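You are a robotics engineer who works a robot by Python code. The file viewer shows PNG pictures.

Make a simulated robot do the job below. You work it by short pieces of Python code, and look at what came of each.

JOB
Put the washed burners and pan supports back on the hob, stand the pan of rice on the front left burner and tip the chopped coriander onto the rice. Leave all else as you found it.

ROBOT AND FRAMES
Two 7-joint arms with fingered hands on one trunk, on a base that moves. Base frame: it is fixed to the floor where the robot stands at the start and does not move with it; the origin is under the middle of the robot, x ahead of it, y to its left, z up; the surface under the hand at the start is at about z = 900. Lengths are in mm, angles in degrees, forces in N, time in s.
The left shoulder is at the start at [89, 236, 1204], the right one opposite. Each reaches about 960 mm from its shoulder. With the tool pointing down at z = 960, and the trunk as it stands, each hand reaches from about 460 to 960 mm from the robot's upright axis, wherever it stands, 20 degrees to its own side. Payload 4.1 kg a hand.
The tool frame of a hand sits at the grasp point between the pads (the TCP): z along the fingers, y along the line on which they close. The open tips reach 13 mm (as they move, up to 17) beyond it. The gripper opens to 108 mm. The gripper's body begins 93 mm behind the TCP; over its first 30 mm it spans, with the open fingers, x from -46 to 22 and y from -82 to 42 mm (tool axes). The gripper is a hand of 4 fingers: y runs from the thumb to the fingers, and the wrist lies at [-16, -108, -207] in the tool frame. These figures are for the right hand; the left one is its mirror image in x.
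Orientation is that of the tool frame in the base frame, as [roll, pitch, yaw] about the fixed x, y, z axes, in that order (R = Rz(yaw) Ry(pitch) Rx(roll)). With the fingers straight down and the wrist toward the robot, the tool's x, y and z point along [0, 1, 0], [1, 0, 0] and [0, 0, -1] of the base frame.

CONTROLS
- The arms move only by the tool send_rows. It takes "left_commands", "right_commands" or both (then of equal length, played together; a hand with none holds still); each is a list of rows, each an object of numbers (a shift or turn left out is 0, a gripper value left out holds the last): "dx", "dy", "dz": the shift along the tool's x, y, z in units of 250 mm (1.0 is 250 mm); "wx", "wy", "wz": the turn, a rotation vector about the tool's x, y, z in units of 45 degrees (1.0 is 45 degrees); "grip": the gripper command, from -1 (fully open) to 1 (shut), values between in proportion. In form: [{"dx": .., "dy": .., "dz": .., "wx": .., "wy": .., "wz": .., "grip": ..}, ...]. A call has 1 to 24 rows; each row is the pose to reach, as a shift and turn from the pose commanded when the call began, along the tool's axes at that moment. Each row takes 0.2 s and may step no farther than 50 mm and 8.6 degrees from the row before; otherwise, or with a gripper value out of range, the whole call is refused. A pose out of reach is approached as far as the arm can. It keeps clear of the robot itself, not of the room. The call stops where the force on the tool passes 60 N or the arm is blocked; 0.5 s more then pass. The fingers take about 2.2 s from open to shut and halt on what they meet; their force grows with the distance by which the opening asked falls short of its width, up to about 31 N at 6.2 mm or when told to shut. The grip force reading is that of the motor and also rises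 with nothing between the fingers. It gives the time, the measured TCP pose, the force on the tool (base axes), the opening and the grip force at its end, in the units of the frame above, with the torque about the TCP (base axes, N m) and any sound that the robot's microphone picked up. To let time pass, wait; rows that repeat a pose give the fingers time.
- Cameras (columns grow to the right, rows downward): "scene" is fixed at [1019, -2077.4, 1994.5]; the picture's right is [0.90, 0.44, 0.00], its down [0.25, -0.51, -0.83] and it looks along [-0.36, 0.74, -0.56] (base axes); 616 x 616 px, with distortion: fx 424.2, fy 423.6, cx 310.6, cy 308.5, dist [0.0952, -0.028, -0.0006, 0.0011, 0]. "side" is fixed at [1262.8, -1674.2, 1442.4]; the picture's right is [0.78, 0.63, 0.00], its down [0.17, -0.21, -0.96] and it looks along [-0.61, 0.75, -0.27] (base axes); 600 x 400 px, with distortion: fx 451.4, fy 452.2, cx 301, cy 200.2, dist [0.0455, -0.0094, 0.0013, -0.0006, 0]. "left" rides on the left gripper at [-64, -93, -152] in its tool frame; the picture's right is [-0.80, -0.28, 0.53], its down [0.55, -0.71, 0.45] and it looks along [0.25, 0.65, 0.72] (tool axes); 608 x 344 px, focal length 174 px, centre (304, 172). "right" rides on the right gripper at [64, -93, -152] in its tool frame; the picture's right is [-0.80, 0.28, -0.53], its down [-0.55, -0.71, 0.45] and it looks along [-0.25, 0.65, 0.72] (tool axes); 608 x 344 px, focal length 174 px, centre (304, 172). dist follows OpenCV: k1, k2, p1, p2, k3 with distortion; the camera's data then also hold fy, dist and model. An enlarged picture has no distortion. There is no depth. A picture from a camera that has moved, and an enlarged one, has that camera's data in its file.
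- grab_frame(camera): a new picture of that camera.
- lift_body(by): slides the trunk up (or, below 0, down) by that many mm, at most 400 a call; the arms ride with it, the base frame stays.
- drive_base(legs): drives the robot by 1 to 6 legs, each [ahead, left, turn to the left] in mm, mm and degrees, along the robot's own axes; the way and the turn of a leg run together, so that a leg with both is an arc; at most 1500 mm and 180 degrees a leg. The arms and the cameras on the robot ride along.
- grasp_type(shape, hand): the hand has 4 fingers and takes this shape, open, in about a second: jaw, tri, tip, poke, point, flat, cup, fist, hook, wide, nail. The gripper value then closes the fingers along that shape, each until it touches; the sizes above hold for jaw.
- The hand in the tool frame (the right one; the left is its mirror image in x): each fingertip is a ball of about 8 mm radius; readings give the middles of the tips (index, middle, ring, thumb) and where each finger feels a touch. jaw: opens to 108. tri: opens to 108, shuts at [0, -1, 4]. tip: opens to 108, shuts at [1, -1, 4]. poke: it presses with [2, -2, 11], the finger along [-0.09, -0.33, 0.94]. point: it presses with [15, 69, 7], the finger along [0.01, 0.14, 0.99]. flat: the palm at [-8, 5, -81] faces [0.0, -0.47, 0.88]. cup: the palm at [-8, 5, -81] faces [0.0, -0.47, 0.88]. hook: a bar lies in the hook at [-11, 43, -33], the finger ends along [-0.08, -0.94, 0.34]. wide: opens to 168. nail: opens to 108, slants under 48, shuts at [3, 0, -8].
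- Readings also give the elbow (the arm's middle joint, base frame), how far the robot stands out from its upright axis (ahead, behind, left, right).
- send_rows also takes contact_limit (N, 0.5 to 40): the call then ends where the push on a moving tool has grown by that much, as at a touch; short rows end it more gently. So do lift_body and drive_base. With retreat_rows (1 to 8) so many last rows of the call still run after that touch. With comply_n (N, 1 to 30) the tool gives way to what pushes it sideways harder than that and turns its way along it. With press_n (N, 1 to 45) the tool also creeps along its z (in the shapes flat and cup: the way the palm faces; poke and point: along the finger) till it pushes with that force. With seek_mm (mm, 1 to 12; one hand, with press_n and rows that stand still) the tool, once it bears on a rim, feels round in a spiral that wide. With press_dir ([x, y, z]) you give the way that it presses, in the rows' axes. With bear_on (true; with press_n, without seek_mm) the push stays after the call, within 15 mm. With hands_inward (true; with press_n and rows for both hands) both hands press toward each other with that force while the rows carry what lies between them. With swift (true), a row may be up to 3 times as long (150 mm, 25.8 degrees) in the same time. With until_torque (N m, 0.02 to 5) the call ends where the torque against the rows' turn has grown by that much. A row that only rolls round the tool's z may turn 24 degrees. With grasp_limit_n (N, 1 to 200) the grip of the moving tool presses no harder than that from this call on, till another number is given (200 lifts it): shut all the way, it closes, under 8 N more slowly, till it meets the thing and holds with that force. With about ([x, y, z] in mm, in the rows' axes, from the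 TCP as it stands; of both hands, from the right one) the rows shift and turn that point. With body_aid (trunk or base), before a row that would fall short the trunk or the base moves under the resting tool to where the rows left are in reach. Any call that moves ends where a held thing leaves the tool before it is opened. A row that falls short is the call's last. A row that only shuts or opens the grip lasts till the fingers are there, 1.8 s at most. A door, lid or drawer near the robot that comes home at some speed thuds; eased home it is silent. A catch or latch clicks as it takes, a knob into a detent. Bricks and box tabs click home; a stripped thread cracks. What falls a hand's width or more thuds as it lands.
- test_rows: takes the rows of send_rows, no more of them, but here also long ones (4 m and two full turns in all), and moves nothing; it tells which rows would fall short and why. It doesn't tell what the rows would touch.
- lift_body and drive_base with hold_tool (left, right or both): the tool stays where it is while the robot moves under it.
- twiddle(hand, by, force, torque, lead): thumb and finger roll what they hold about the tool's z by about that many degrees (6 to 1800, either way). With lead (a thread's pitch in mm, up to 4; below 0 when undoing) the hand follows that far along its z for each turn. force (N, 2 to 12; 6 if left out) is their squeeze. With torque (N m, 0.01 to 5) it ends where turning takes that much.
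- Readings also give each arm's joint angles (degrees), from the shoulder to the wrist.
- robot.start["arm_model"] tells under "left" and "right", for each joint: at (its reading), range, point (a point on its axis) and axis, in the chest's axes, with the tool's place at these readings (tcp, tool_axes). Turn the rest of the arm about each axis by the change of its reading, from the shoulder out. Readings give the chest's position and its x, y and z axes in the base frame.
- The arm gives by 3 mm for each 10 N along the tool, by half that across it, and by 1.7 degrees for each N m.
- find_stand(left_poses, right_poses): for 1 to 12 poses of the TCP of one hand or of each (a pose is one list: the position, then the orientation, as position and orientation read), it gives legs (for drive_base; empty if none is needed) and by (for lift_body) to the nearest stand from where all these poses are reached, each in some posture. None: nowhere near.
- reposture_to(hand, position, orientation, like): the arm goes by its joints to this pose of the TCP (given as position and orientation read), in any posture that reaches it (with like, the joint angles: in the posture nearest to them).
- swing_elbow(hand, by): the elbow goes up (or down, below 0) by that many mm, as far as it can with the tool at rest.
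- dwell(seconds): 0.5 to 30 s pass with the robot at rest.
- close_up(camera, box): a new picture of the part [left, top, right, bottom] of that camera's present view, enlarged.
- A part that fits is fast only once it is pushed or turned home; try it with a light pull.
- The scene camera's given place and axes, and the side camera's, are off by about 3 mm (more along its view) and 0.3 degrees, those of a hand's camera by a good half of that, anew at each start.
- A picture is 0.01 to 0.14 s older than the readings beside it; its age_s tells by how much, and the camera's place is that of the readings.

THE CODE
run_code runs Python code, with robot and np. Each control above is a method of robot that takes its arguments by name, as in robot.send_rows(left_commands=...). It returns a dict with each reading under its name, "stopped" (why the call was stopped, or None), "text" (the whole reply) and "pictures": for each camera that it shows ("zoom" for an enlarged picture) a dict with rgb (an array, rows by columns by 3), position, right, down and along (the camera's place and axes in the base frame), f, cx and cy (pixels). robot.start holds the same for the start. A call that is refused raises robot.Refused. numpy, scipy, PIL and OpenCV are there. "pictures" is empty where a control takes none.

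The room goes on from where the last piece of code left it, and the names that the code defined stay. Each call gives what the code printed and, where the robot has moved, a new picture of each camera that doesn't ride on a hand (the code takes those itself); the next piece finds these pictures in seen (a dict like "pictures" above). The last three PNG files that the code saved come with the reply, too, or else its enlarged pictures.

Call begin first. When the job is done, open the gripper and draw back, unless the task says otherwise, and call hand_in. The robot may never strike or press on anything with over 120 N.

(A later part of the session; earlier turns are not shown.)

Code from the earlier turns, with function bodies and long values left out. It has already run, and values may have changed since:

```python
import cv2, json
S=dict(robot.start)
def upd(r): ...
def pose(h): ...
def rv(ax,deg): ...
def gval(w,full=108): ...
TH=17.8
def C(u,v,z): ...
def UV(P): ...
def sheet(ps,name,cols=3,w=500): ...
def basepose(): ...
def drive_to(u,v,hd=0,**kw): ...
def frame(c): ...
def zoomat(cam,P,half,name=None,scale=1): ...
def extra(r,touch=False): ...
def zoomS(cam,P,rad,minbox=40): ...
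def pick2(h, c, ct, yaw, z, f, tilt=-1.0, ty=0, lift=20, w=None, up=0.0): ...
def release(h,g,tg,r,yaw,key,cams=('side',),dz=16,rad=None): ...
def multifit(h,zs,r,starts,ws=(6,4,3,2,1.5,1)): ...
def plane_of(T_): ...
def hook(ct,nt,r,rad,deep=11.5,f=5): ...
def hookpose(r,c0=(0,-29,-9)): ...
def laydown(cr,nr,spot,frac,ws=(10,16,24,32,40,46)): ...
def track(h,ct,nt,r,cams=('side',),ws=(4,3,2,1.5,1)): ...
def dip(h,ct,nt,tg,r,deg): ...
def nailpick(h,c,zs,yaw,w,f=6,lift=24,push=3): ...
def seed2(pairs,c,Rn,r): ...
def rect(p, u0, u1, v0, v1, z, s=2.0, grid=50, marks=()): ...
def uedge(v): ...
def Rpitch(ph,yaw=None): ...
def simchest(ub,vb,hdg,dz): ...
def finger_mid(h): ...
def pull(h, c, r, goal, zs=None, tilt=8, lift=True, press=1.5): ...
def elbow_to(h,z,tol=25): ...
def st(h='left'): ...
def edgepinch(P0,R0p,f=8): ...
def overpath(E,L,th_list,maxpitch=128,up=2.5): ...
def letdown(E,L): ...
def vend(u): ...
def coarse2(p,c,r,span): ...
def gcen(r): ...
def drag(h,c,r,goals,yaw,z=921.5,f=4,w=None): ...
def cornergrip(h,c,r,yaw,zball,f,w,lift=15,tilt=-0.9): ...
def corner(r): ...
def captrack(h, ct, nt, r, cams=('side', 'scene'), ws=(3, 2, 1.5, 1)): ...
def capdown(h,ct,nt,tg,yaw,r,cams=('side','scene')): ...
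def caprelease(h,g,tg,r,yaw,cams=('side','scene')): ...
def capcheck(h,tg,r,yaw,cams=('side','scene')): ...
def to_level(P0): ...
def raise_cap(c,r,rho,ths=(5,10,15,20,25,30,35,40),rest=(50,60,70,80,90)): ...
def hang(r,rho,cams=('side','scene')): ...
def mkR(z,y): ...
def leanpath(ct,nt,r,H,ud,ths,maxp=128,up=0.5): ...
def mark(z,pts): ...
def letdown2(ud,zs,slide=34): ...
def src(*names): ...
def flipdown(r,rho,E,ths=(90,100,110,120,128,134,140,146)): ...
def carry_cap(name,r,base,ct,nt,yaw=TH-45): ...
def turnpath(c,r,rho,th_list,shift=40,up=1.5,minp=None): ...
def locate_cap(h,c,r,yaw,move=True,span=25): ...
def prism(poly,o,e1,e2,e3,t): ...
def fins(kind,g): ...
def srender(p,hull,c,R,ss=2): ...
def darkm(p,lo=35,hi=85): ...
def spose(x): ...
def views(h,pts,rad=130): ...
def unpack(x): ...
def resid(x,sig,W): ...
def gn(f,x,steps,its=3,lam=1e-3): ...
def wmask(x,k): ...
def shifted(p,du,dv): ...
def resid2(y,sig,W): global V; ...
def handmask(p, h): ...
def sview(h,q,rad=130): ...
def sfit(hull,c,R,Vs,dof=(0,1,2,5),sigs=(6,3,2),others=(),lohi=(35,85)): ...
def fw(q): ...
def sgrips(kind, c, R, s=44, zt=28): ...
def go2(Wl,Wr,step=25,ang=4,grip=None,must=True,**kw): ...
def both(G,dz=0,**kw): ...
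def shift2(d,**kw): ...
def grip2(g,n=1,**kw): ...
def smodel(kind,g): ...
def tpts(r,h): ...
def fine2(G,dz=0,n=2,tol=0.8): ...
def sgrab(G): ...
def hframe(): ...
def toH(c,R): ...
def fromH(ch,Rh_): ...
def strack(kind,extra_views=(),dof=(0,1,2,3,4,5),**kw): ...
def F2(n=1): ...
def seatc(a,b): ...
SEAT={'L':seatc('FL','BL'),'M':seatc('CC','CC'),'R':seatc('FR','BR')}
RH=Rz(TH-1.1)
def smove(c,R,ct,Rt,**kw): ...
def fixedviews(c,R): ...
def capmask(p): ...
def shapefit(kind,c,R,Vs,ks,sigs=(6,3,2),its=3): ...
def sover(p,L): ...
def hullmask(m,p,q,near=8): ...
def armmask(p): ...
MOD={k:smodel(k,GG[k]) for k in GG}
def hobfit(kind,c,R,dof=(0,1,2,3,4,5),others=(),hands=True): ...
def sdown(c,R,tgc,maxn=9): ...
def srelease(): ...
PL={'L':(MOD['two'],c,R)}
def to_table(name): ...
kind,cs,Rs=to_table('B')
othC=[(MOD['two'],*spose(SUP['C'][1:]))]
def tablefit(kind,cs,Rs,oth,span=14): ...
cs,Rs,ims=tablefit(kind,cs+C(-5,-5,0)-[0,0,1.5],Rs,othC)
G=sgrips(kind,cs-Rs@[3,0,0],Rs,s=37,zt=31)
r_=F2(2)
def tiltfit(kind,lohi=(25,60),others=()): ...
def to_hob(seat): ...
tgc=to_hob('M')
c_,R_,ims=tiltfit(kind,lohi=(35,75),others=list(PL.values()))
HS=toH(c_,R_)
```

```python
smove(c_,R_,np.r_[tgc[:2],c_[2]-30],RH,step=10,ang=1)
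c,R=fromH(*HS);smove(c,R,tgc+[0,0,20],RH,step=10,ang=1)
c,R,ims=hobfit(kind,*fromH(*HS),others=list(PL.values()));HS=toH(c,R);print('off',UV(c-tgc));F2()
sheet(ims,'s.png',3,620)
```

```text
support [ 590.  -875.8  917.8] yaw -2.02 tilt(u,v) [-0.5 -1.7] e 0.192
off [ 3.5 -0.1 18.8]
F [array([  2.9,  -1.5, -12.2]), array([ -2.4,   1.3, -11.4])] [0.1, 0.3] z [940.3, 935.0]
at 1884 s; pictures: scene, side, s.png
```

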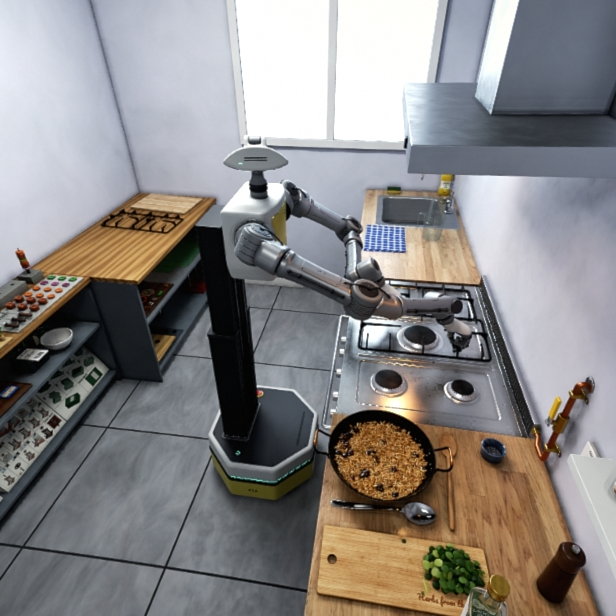

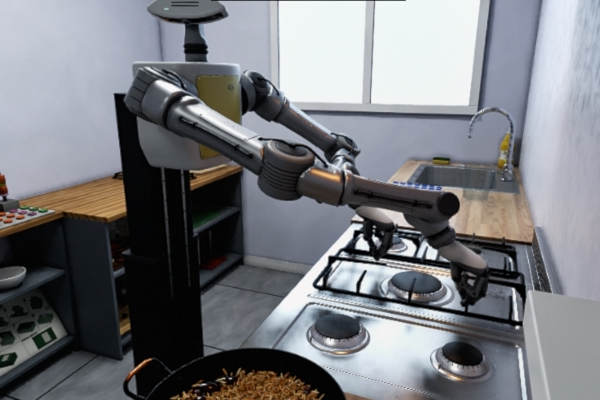

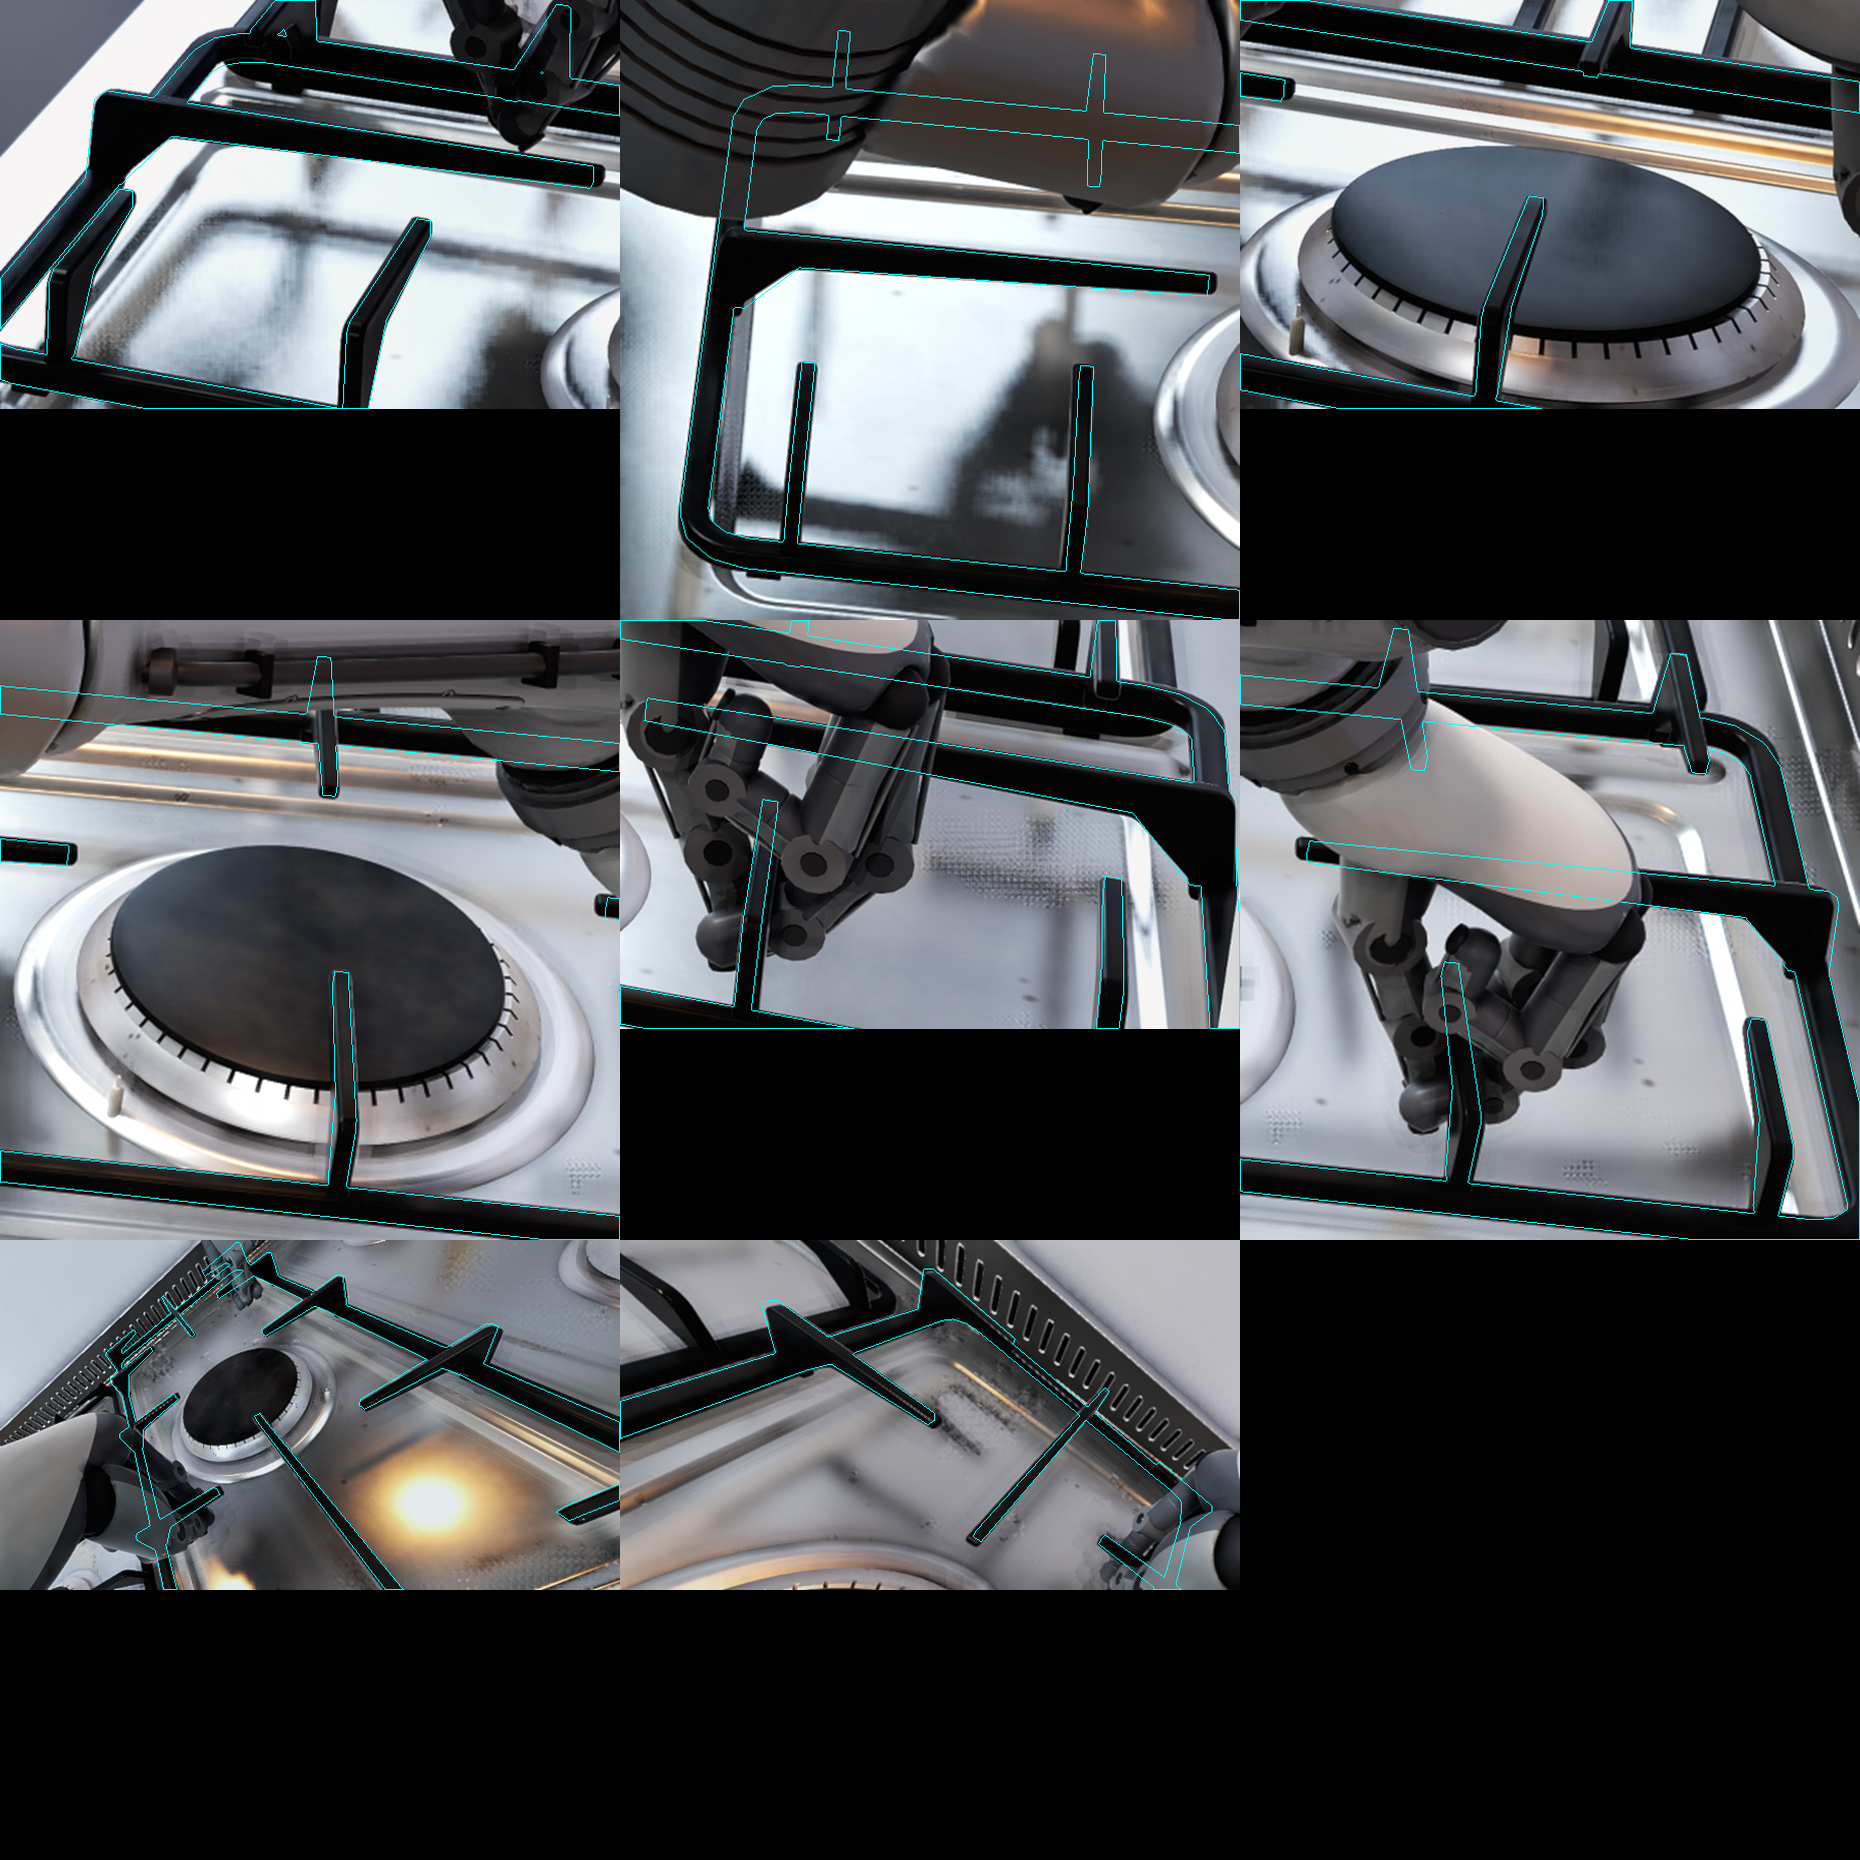

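```python
oth=list(PL.values())
smove(c,R,tgc+[0,0,13],RH,step=4,ang=0.7)
c,R,ims=hobfit(kind,*fromH(*HS),others=oth);HS=toH(c,R);print('off',UV(c-tgc))
sdown(c,R,tgc)
c,R,ims=hobfit(kind,tgc,RH,others=oth);print('off',UV(c-tgc))
sheet(ims,'s.png',3,620)
```

```text
support [ 585.2 -875.   913.4] yaw -0.88 tilt(u,v) [-0.7 -0.5] e 0.191
off [-1.3  0.7 14.4]
F [array([  1. ,  -0.3, -11.4]), array([  0.5,   0.2, -11.4])] [0.1, 0.3] z [928.4, 925.3]
F [array([ -0.4,  -0.8, -11.3]), array([ -0.2,  -0.5, -11.4])] [0.1, 0.3] z [924.6, 923.7]
F [array([  0.6,  -0.1, -11.5]), array([ -1.3,   0.6, -11.9])] [0.1, 0.3] z [922.6, 921.4]
F [array([  2.4,  -1.5, -10.8]), array([ -1.7,   1.7, -12.1])] [0.1, 0.3] z [919.0, 918.4]
F [array([ 1. , -0.8, -9.3]), array([-1.2,  0.4, -8.8])] [0.1, 0.3] z [918.1, 915.4]
F [array([ 3.8,  0.3, -6. ]), array([-2.9, -1.2, -6.2])] [0.1, 0.3] z [917.5, 915.1]
F [array([ 2. , -1.7, -3.8]), array([ 0.5, -1.3, -1.7])] [0.1, 0.3] z [914.1, 915.5]
support [ 586.2 -876.5  897.9] yaw -1.3 tilt(u,v) [-0.2  0.5] e 0.228
off [-0.3 -0.8 -1.1]
at 1895 s; pictures: scene, side, s.png
```

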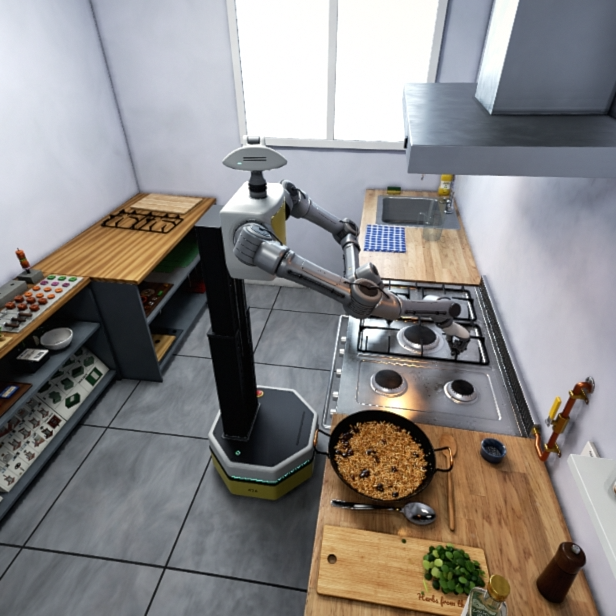

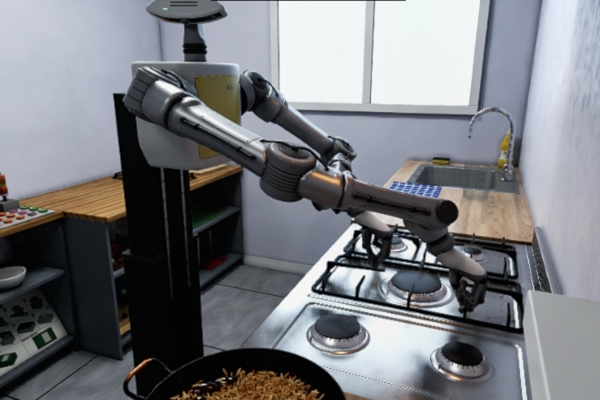

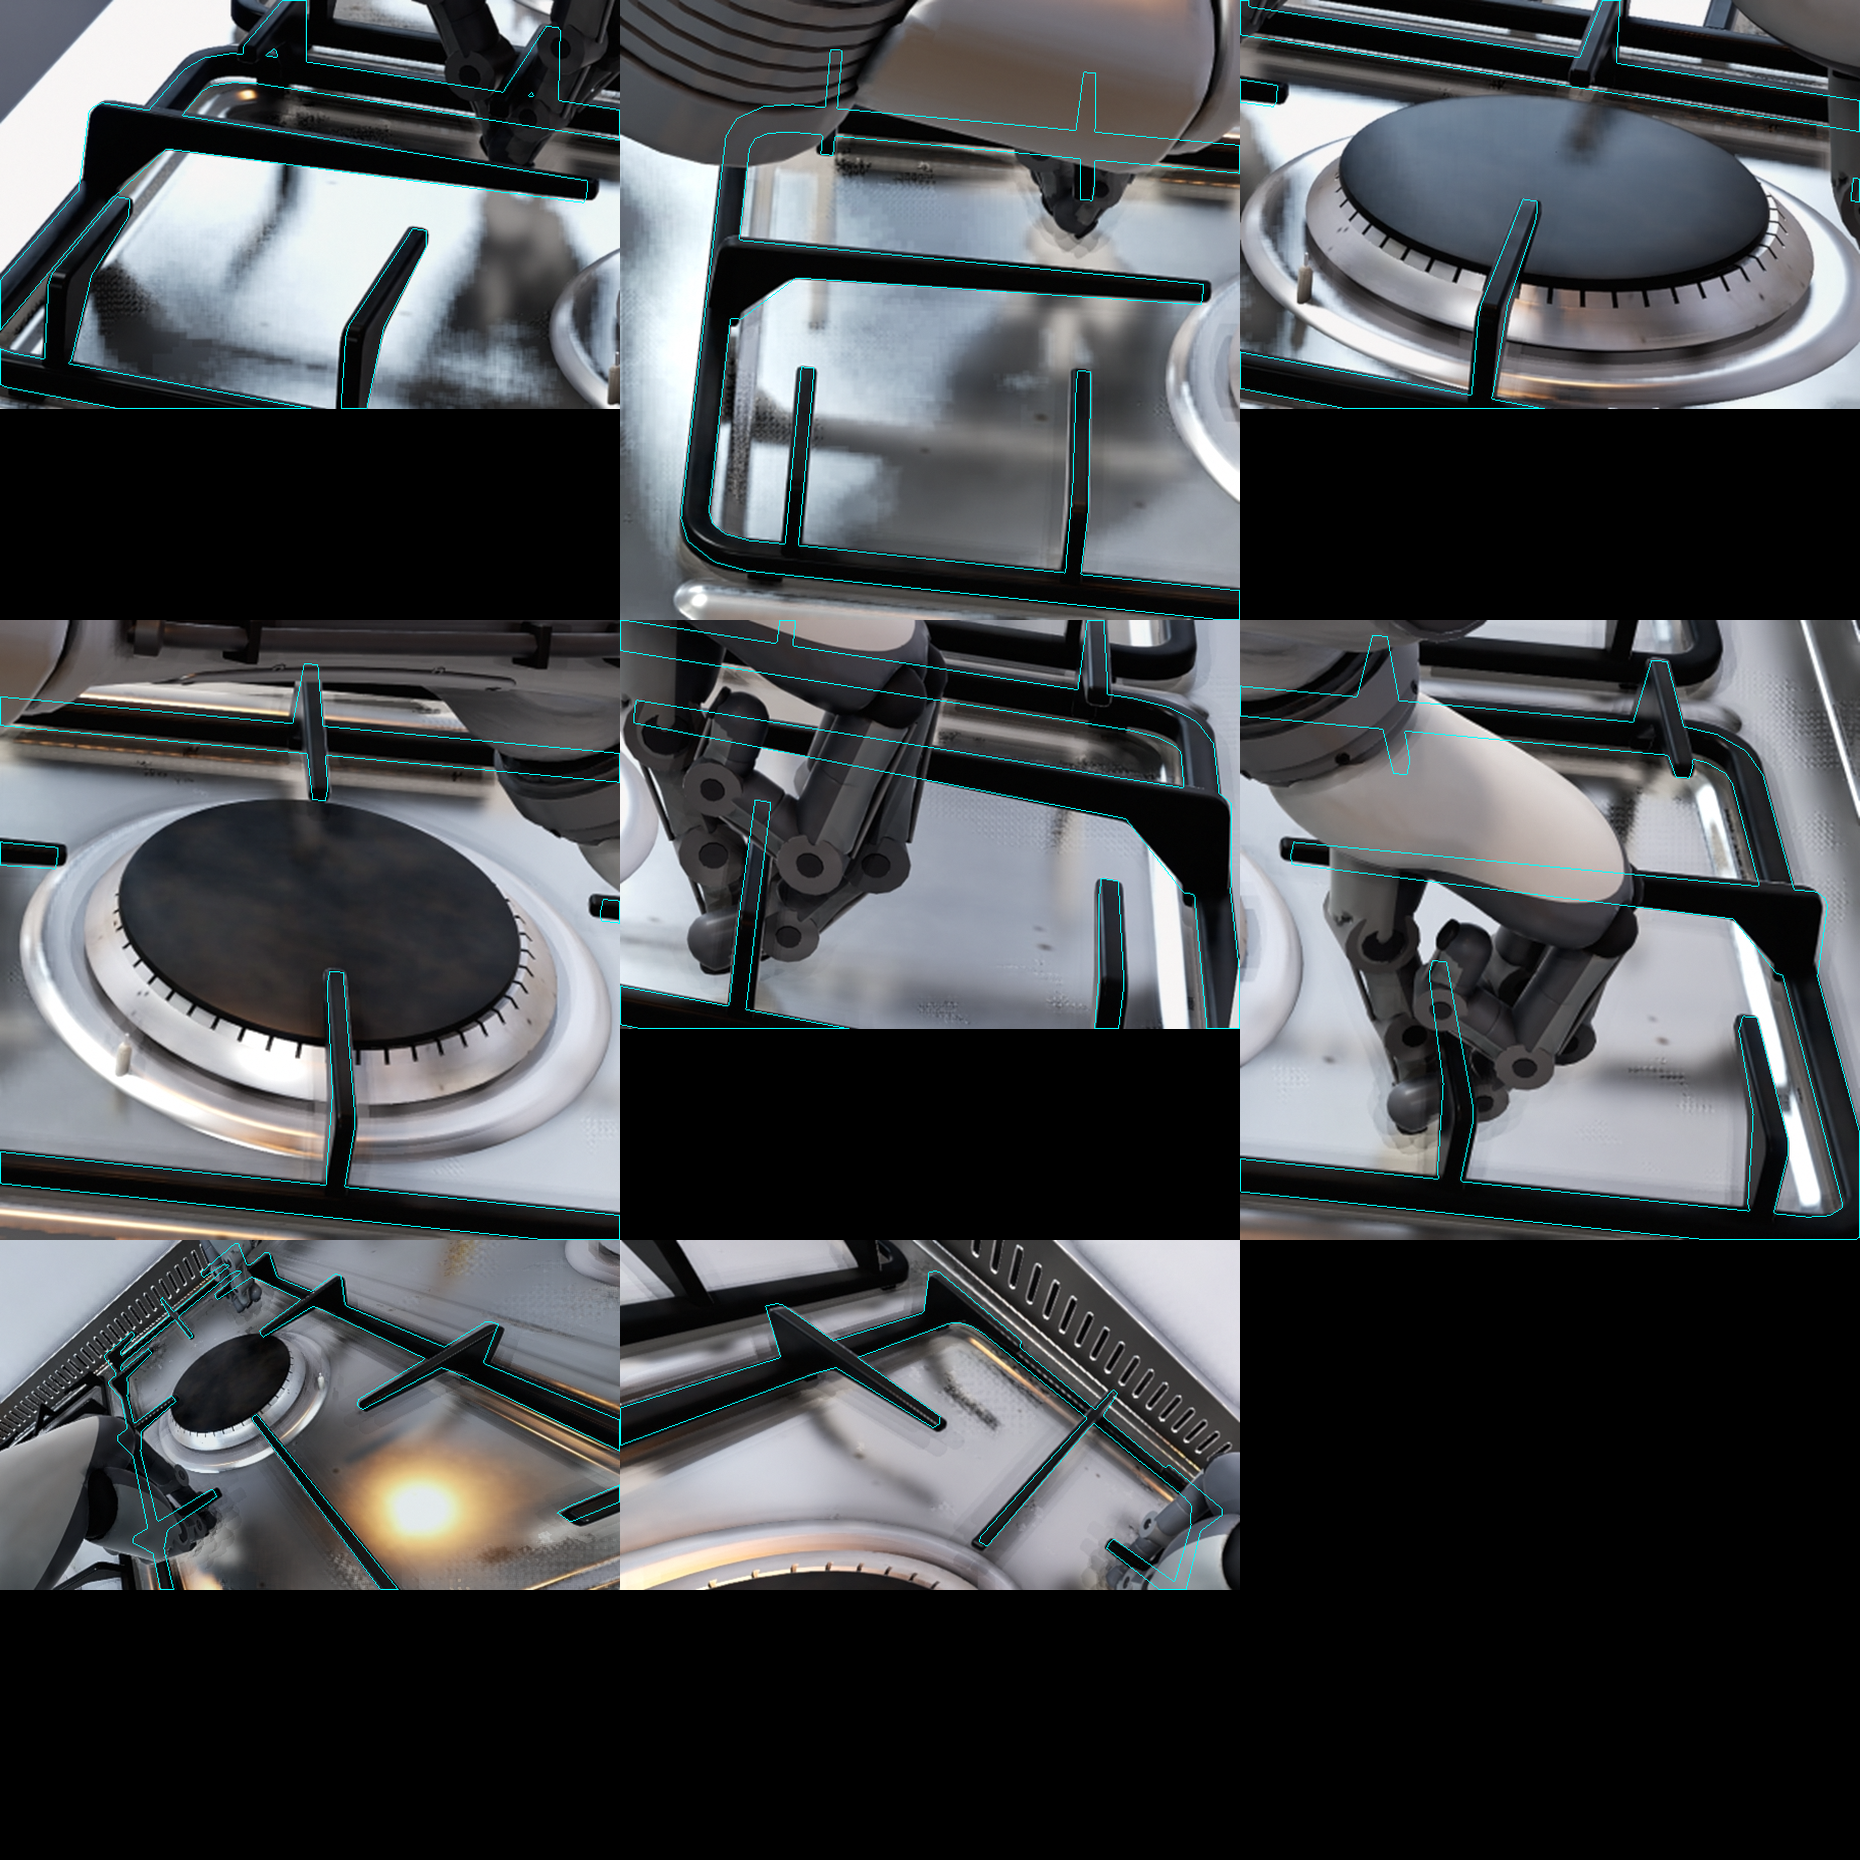

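```python
srelease()
c,R,ims=hobfit(kind,tgc,RH,others=oth);print('off',UV(c-tgc));PL['M']=(MOD['wok'],c,R)
sheet(ims[:6],'t.png',3,500)
shift2(np.array([0,0,12.]))
kind,cs,Rs=to_table('C')
cs,Rs,ims=tablefit(kind,cs-[0,0,1.5],Rs,[]);sheet(ims,'s.png',2,800)
```

```text
F [array([-0.1, -0.6, -0.3]), array([ 0.6, -0.2,  1. ])] [29.8, 29.1] z [915.8, 916.7]
support [ 585.2 -876.   898. ] yaw -1.33 tilt(u,v) [-0.1  0.4] e 0.296
off [-1.3 -0.3 -1. ]
base [-329.9 -858.7] -1.0
base [-333.6 -456.2] -0.4
base [-335.4  261.1] -184.8
base [-521.5  265.1] -184.6
[ 51  40 -73 124  22 -91  89] elbow [-932. -115. 1056.] tcp [-1093.   244.   878.] trunk 1223.7
[  72   30  -66   54 -128   56 -134] elbow [-950.  624. 1157.] tcp [-1326.   421.   876.] trunk 1223.7
support [-1207.5   332.    778.5] yaw -185.49 tilt(u,v) [0. 0.] e 0.284
support [-1208.1   332.2   777. ] yaw -185.37 tilt(u,v) [0. 0.] e 0.264
at 1929 s; pictures: scene, side, t.png, s.png
```

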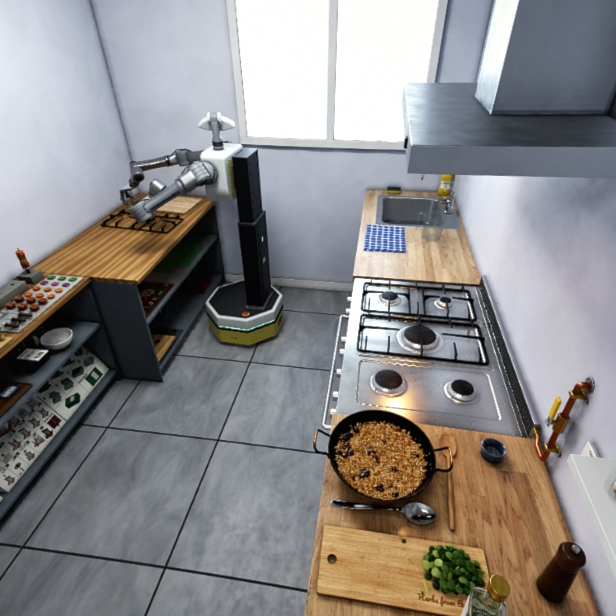

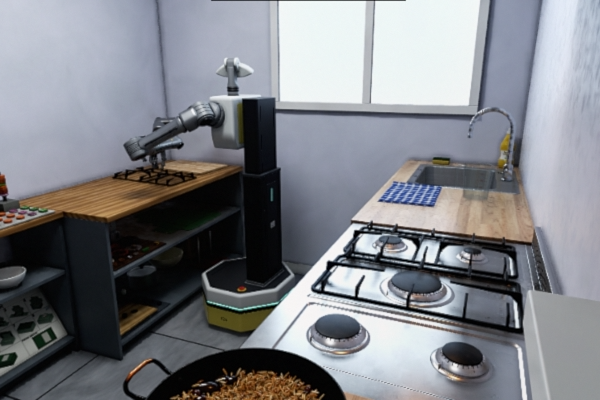

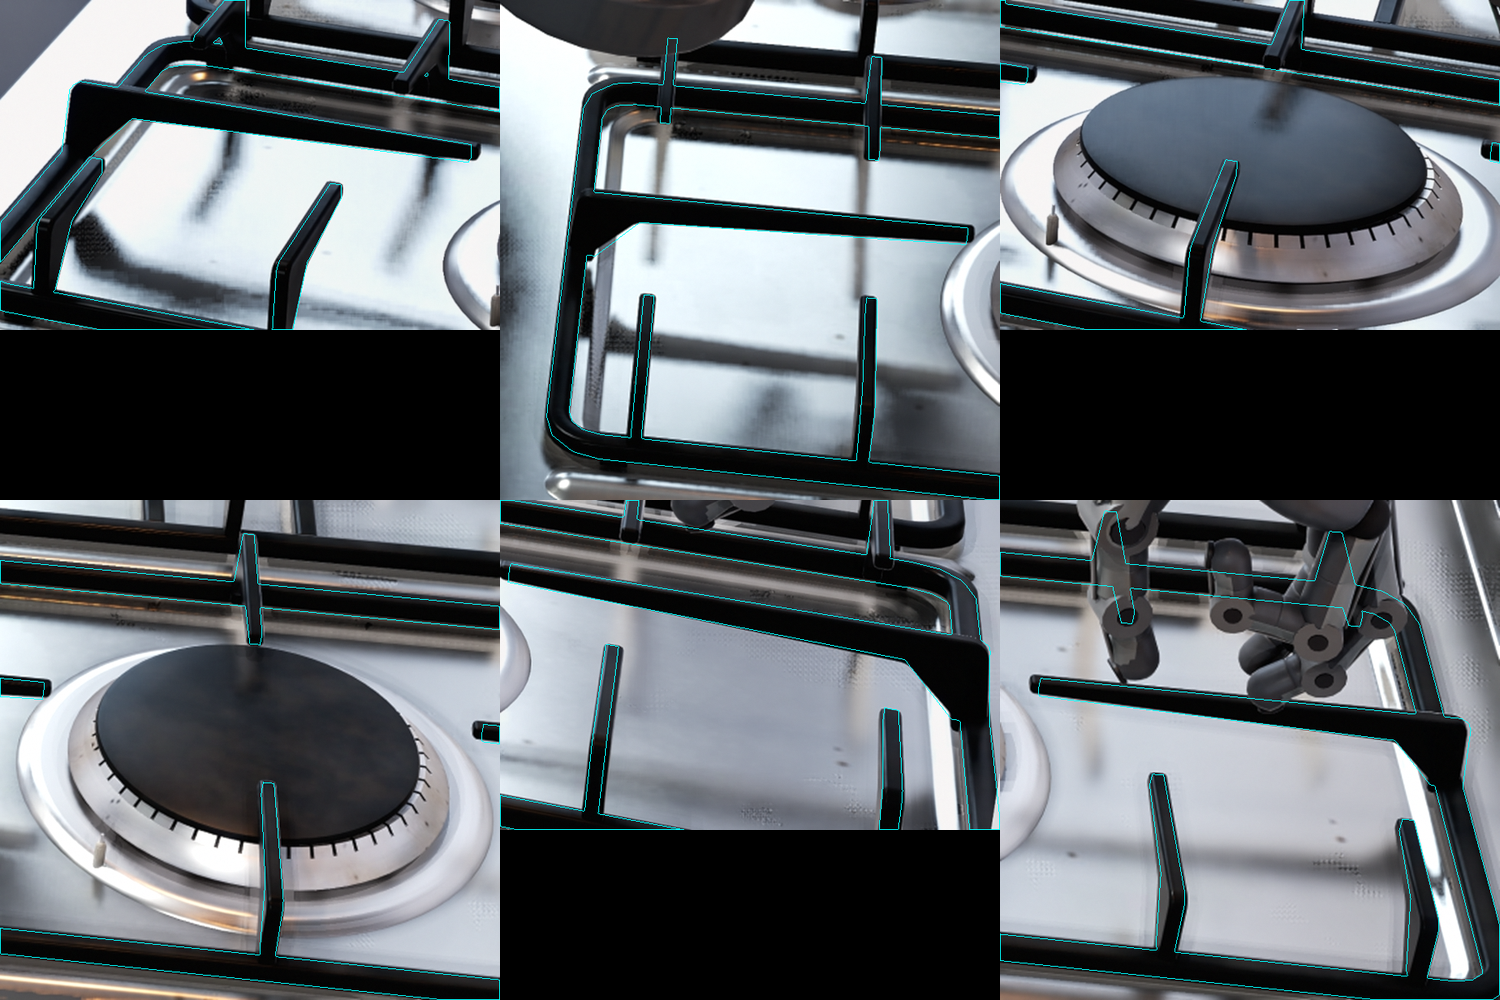

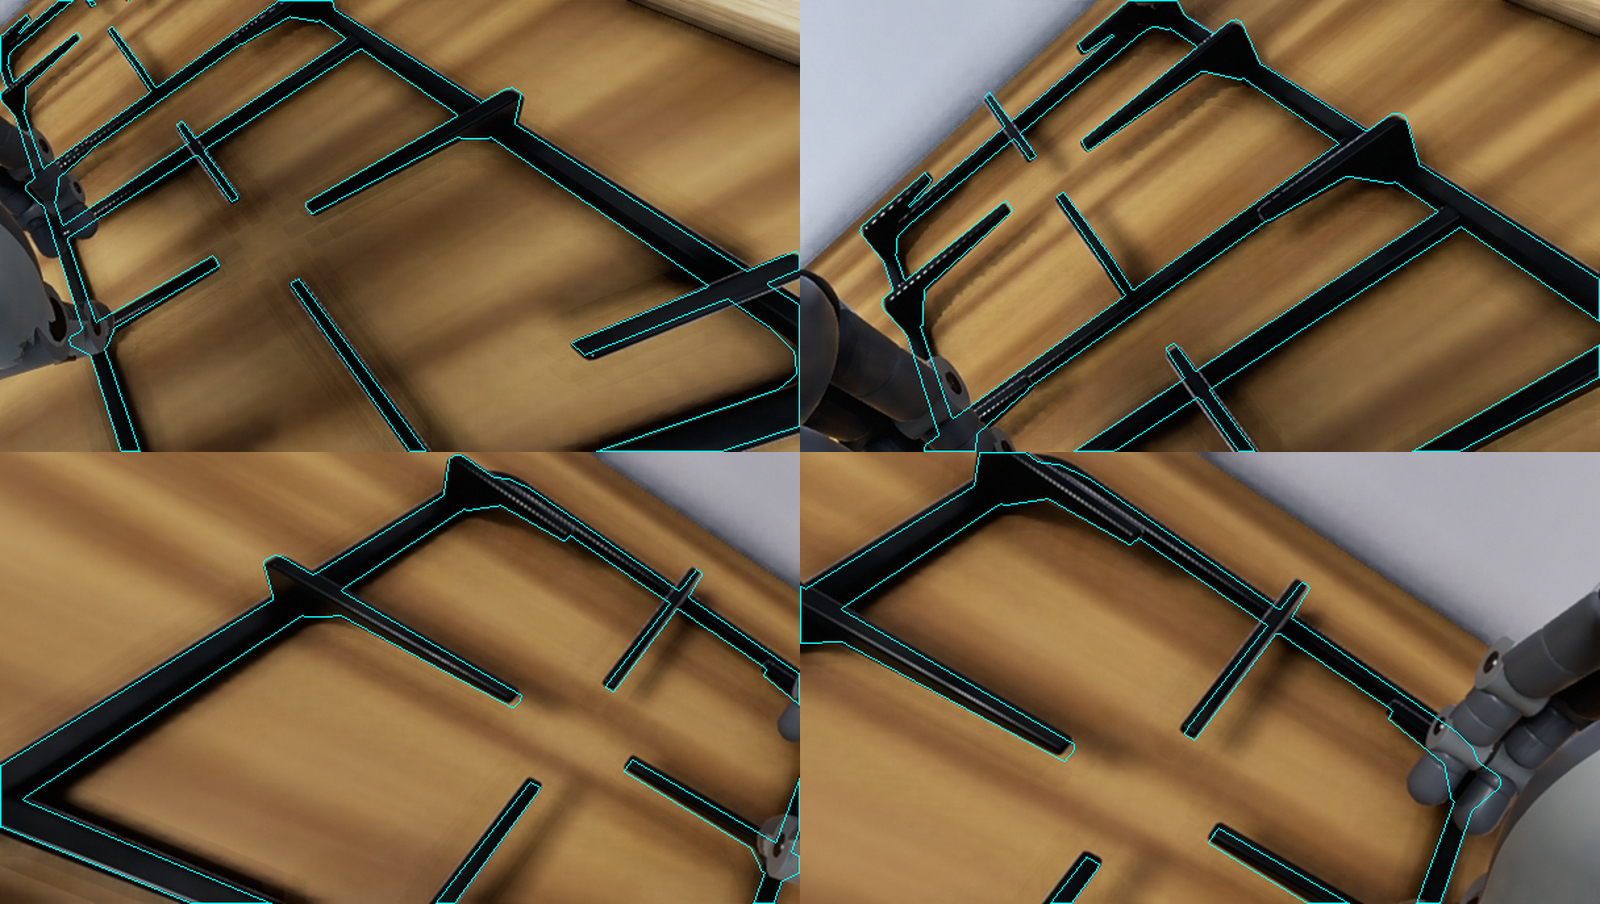

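```python
G=sgrips(kind,cs-Rs@[3,0,0],Rs,s=37,zt=31)
both(G,45,step=15)
sgrab(G)
HS=toH(cs+[0,0,2],Rs)
shift2(np.array([0,0,35.]),step=5);r_=F2(2)
c_,R_,ims=tiltfit(kind)
for h in('left','right'): print(h,[None if a is None else (R_.T@(a-c_)).round(1) for a in tpts(r_,h)],S[h+'_fingertips'],S[h+'_wrist_torque'])
sheet(ims+[zoomat('side',c_,170)],'s.png',3,640)
```

```text
left P [-1112.1  -109.2   803.9] O [-179.8    0.   -77.4] F [  1.9  -0.8 -10. ] T [0.04, -0.07, 0.06] w 0.0 gf 31.0 q [ 46  39 -77 118  14 -84  90]
  tips [array([-1097.7,   245.1,   801.7]), array([-1097.1,   228.9,   799.8]), array([-1088.3,   238.2,   802.7])] 
  touch [array([-1097.2,   245.7,   808.1]), array([-1098. ,   229.5,   806.6]), None, array([-1092.8,   238. ,   807.1])]
right P [-1389.2     1.2   803.6] O [-179.4   -0.2  -77.4] F [-1.2  1.3 -6.8] T [-0.02, -0.05, 0.0] w 0.0 gf 31.2 q [  68   27  -68   49 -130   50 -134]
  tips [array([-1329.3,   417.5,   799.3]), array([-1326.3,   436.7,   800.5]), array([-1319.6,   423.6,   802.7])] 
  touch [array([-1328.7,   417.9,   807.3]), array([-1327.1,   436.1,   806.1]), None, array([-1323. ,   423.7,   806.8])]
F [array([  2.1,  -1.7, -13.2]), array([ -0.9,   0.8, -12.1])] [0.0, 0.0] z [841.6, 842.2]
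swing 4.0 4 4 0.69
support [-1210.9   330.    820.5] yaw -185.57 tilt(u,v) [2.4 2.9] e 0.149
left [array([-122.6,   70.4,   27.6]), array([-123.3,   89.9,   26.4]), None, array([-128.2,   79.5,   26.6])] [[-10.9, 4.9, 4.9], [11.3, 0.7, 0.7], [26.9, -4.7, -70.7], [-2.6, -0.6, 1.3]] [0.01, -0.05, 0.03]
right [array([125.8, -73.2,  25.1]), array([125.3, -88. ,  24.1]), None, array([121.4, -80.6,  24. ])] [[10.5, 5.5, 4.4], [-8.3, 3.4, 3.3], [-27.4, -3.8, -70.9], [2.6, -2.2, 0.9]] [-0.03, -0.07, -0.04]
at 1945 s; pictures: scene, side, s.png
```

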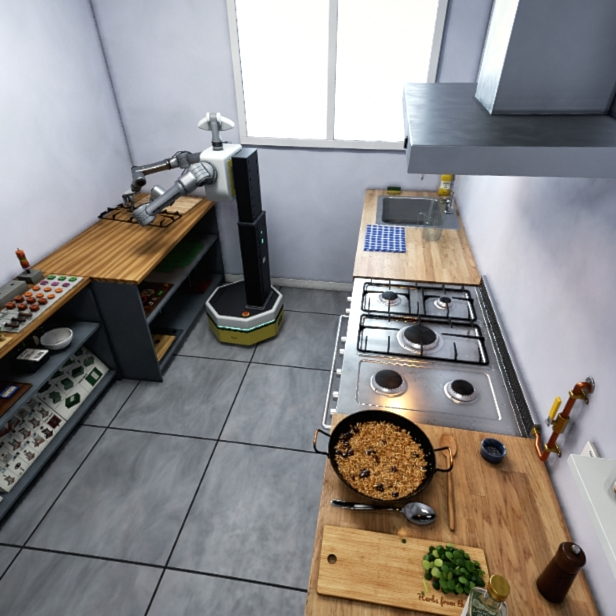

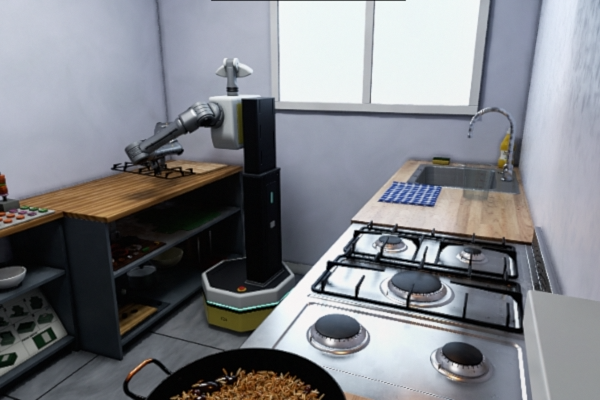

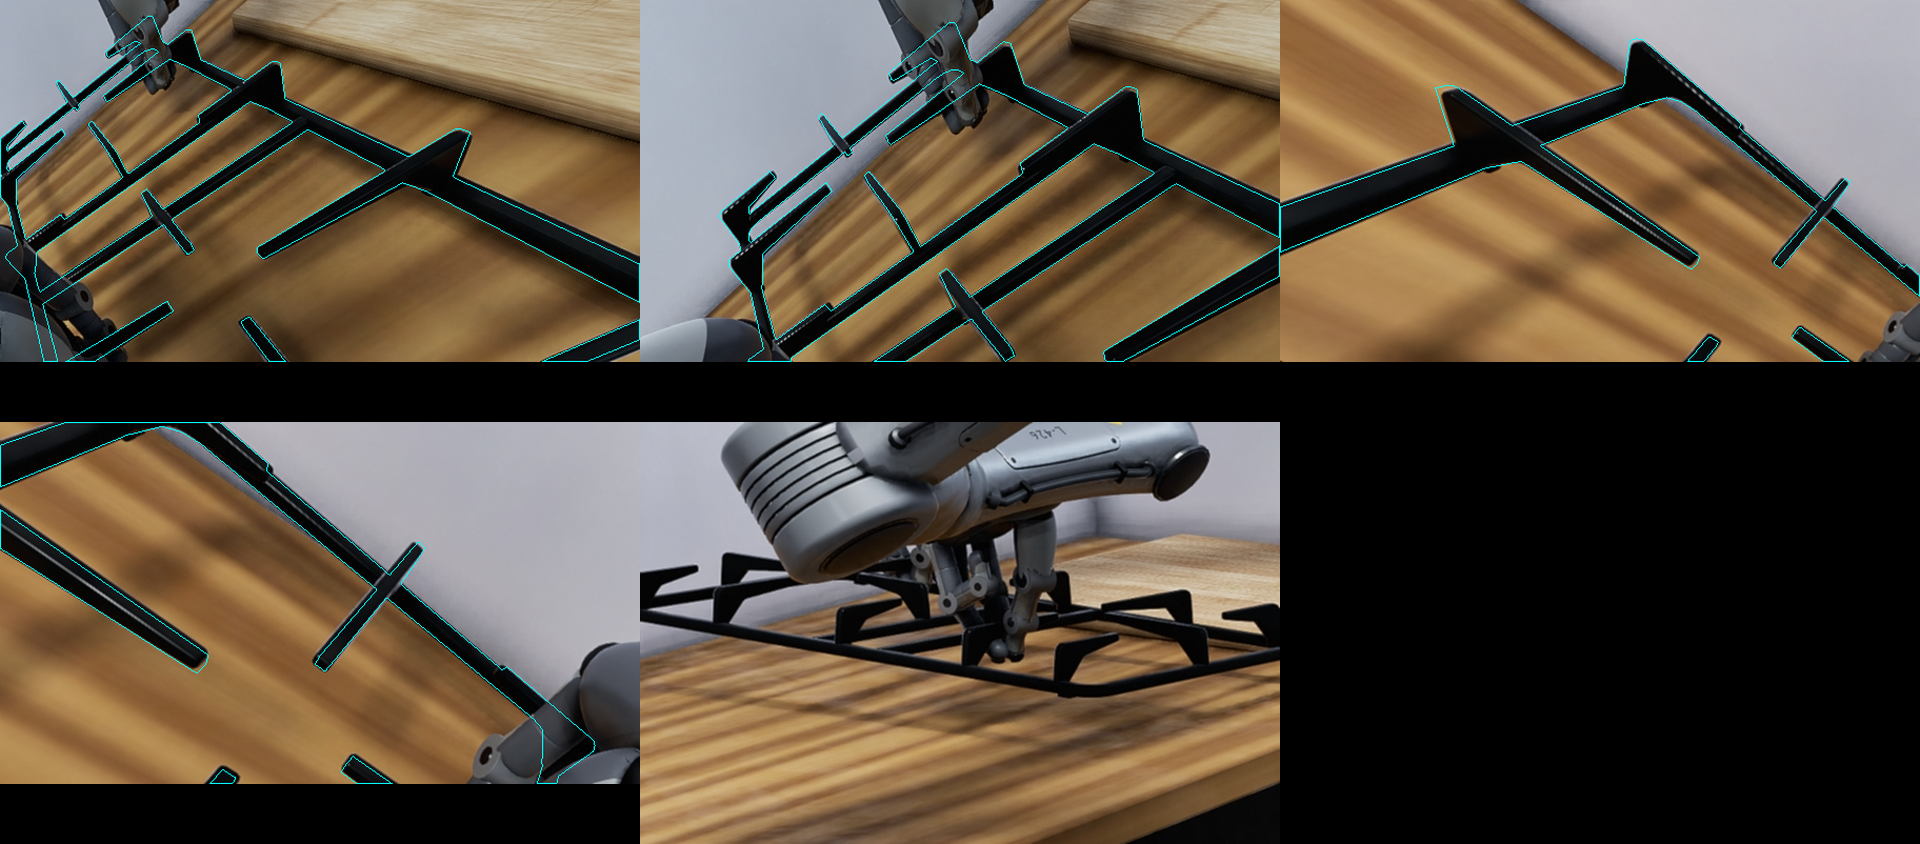

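```python
HS=toH(c_,R_);oth=list(PL.values())
tgc=to_hob('R')
c_,R_,ims=tiltfit(kind,lohi=(35,75),others=oth);HS=toH(c_,R_)
assert np.degrees(np.arccos(R_[2,2]))<6
smove(c_,R_,np.r_[tgc[:2],c_[2]-30],RH,step=10,ang=1)
c,R=fromH(*HS);smove(c,R,tgc+[0,0,26],RH,step=10,ang=1)
c,R,ims=hobfit(kind,*fromH(*HS),others=oth);HS=toH(c,R);print('off',UV(c-tgc));F2()
sheet(ims,'s.png',3,620)
```

```text
base [-334.7  270. ] -184.6
base [-330.9 -305.9] -185.0
F [array([  0.3,  -2.1, -13.4]), array([ -1.5,   0.8, -12.8])] [0.0, 0.0] z [1036.0, 1036.3]
F [array([ -0.8,  -1.8, -13.4]), array([  1. ,   1.1, -13.4])] [0.0, 0.0] z [1036.4, 1036.7]
base [-327.8 -878.3] 90.2
F [array([  0.9,  -0.8, -13.6]), array([ -1. ,  -0.3, -13.2])] [0.0, 0.0] z [1035.9, 1036.7]
base [ -328.1 -1135.7] -1.1
base [ -109.3 -1140.9] -0.9
F [array([  0.5,   0. , -12.7]), array([  0.1,   1.1, -13.5])] [0.0, 0.0] z [1036.4, 1036.0]
[  578.7 -1157.4  1014.8]
swing 0.0 0 0 0.79
support [  580.  -1158.7  1016.3] yaw -3.2 tilt(u,v) [-2.  -3.3] e 0.162
support [  584.4 -1155.1   924.8] yaw -1.18 tilt(u,v) [0.8 2.2] e 0.223
off [ 1.7 -2.  25.8]
F [array([  0.4,  -0.8, -13.2]), array([ -1.2,   0.8, -13.2])] [0.0, 0.0] z [942.7, 945.8]
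at 1982 s; pictures: scene, side, s.png
```

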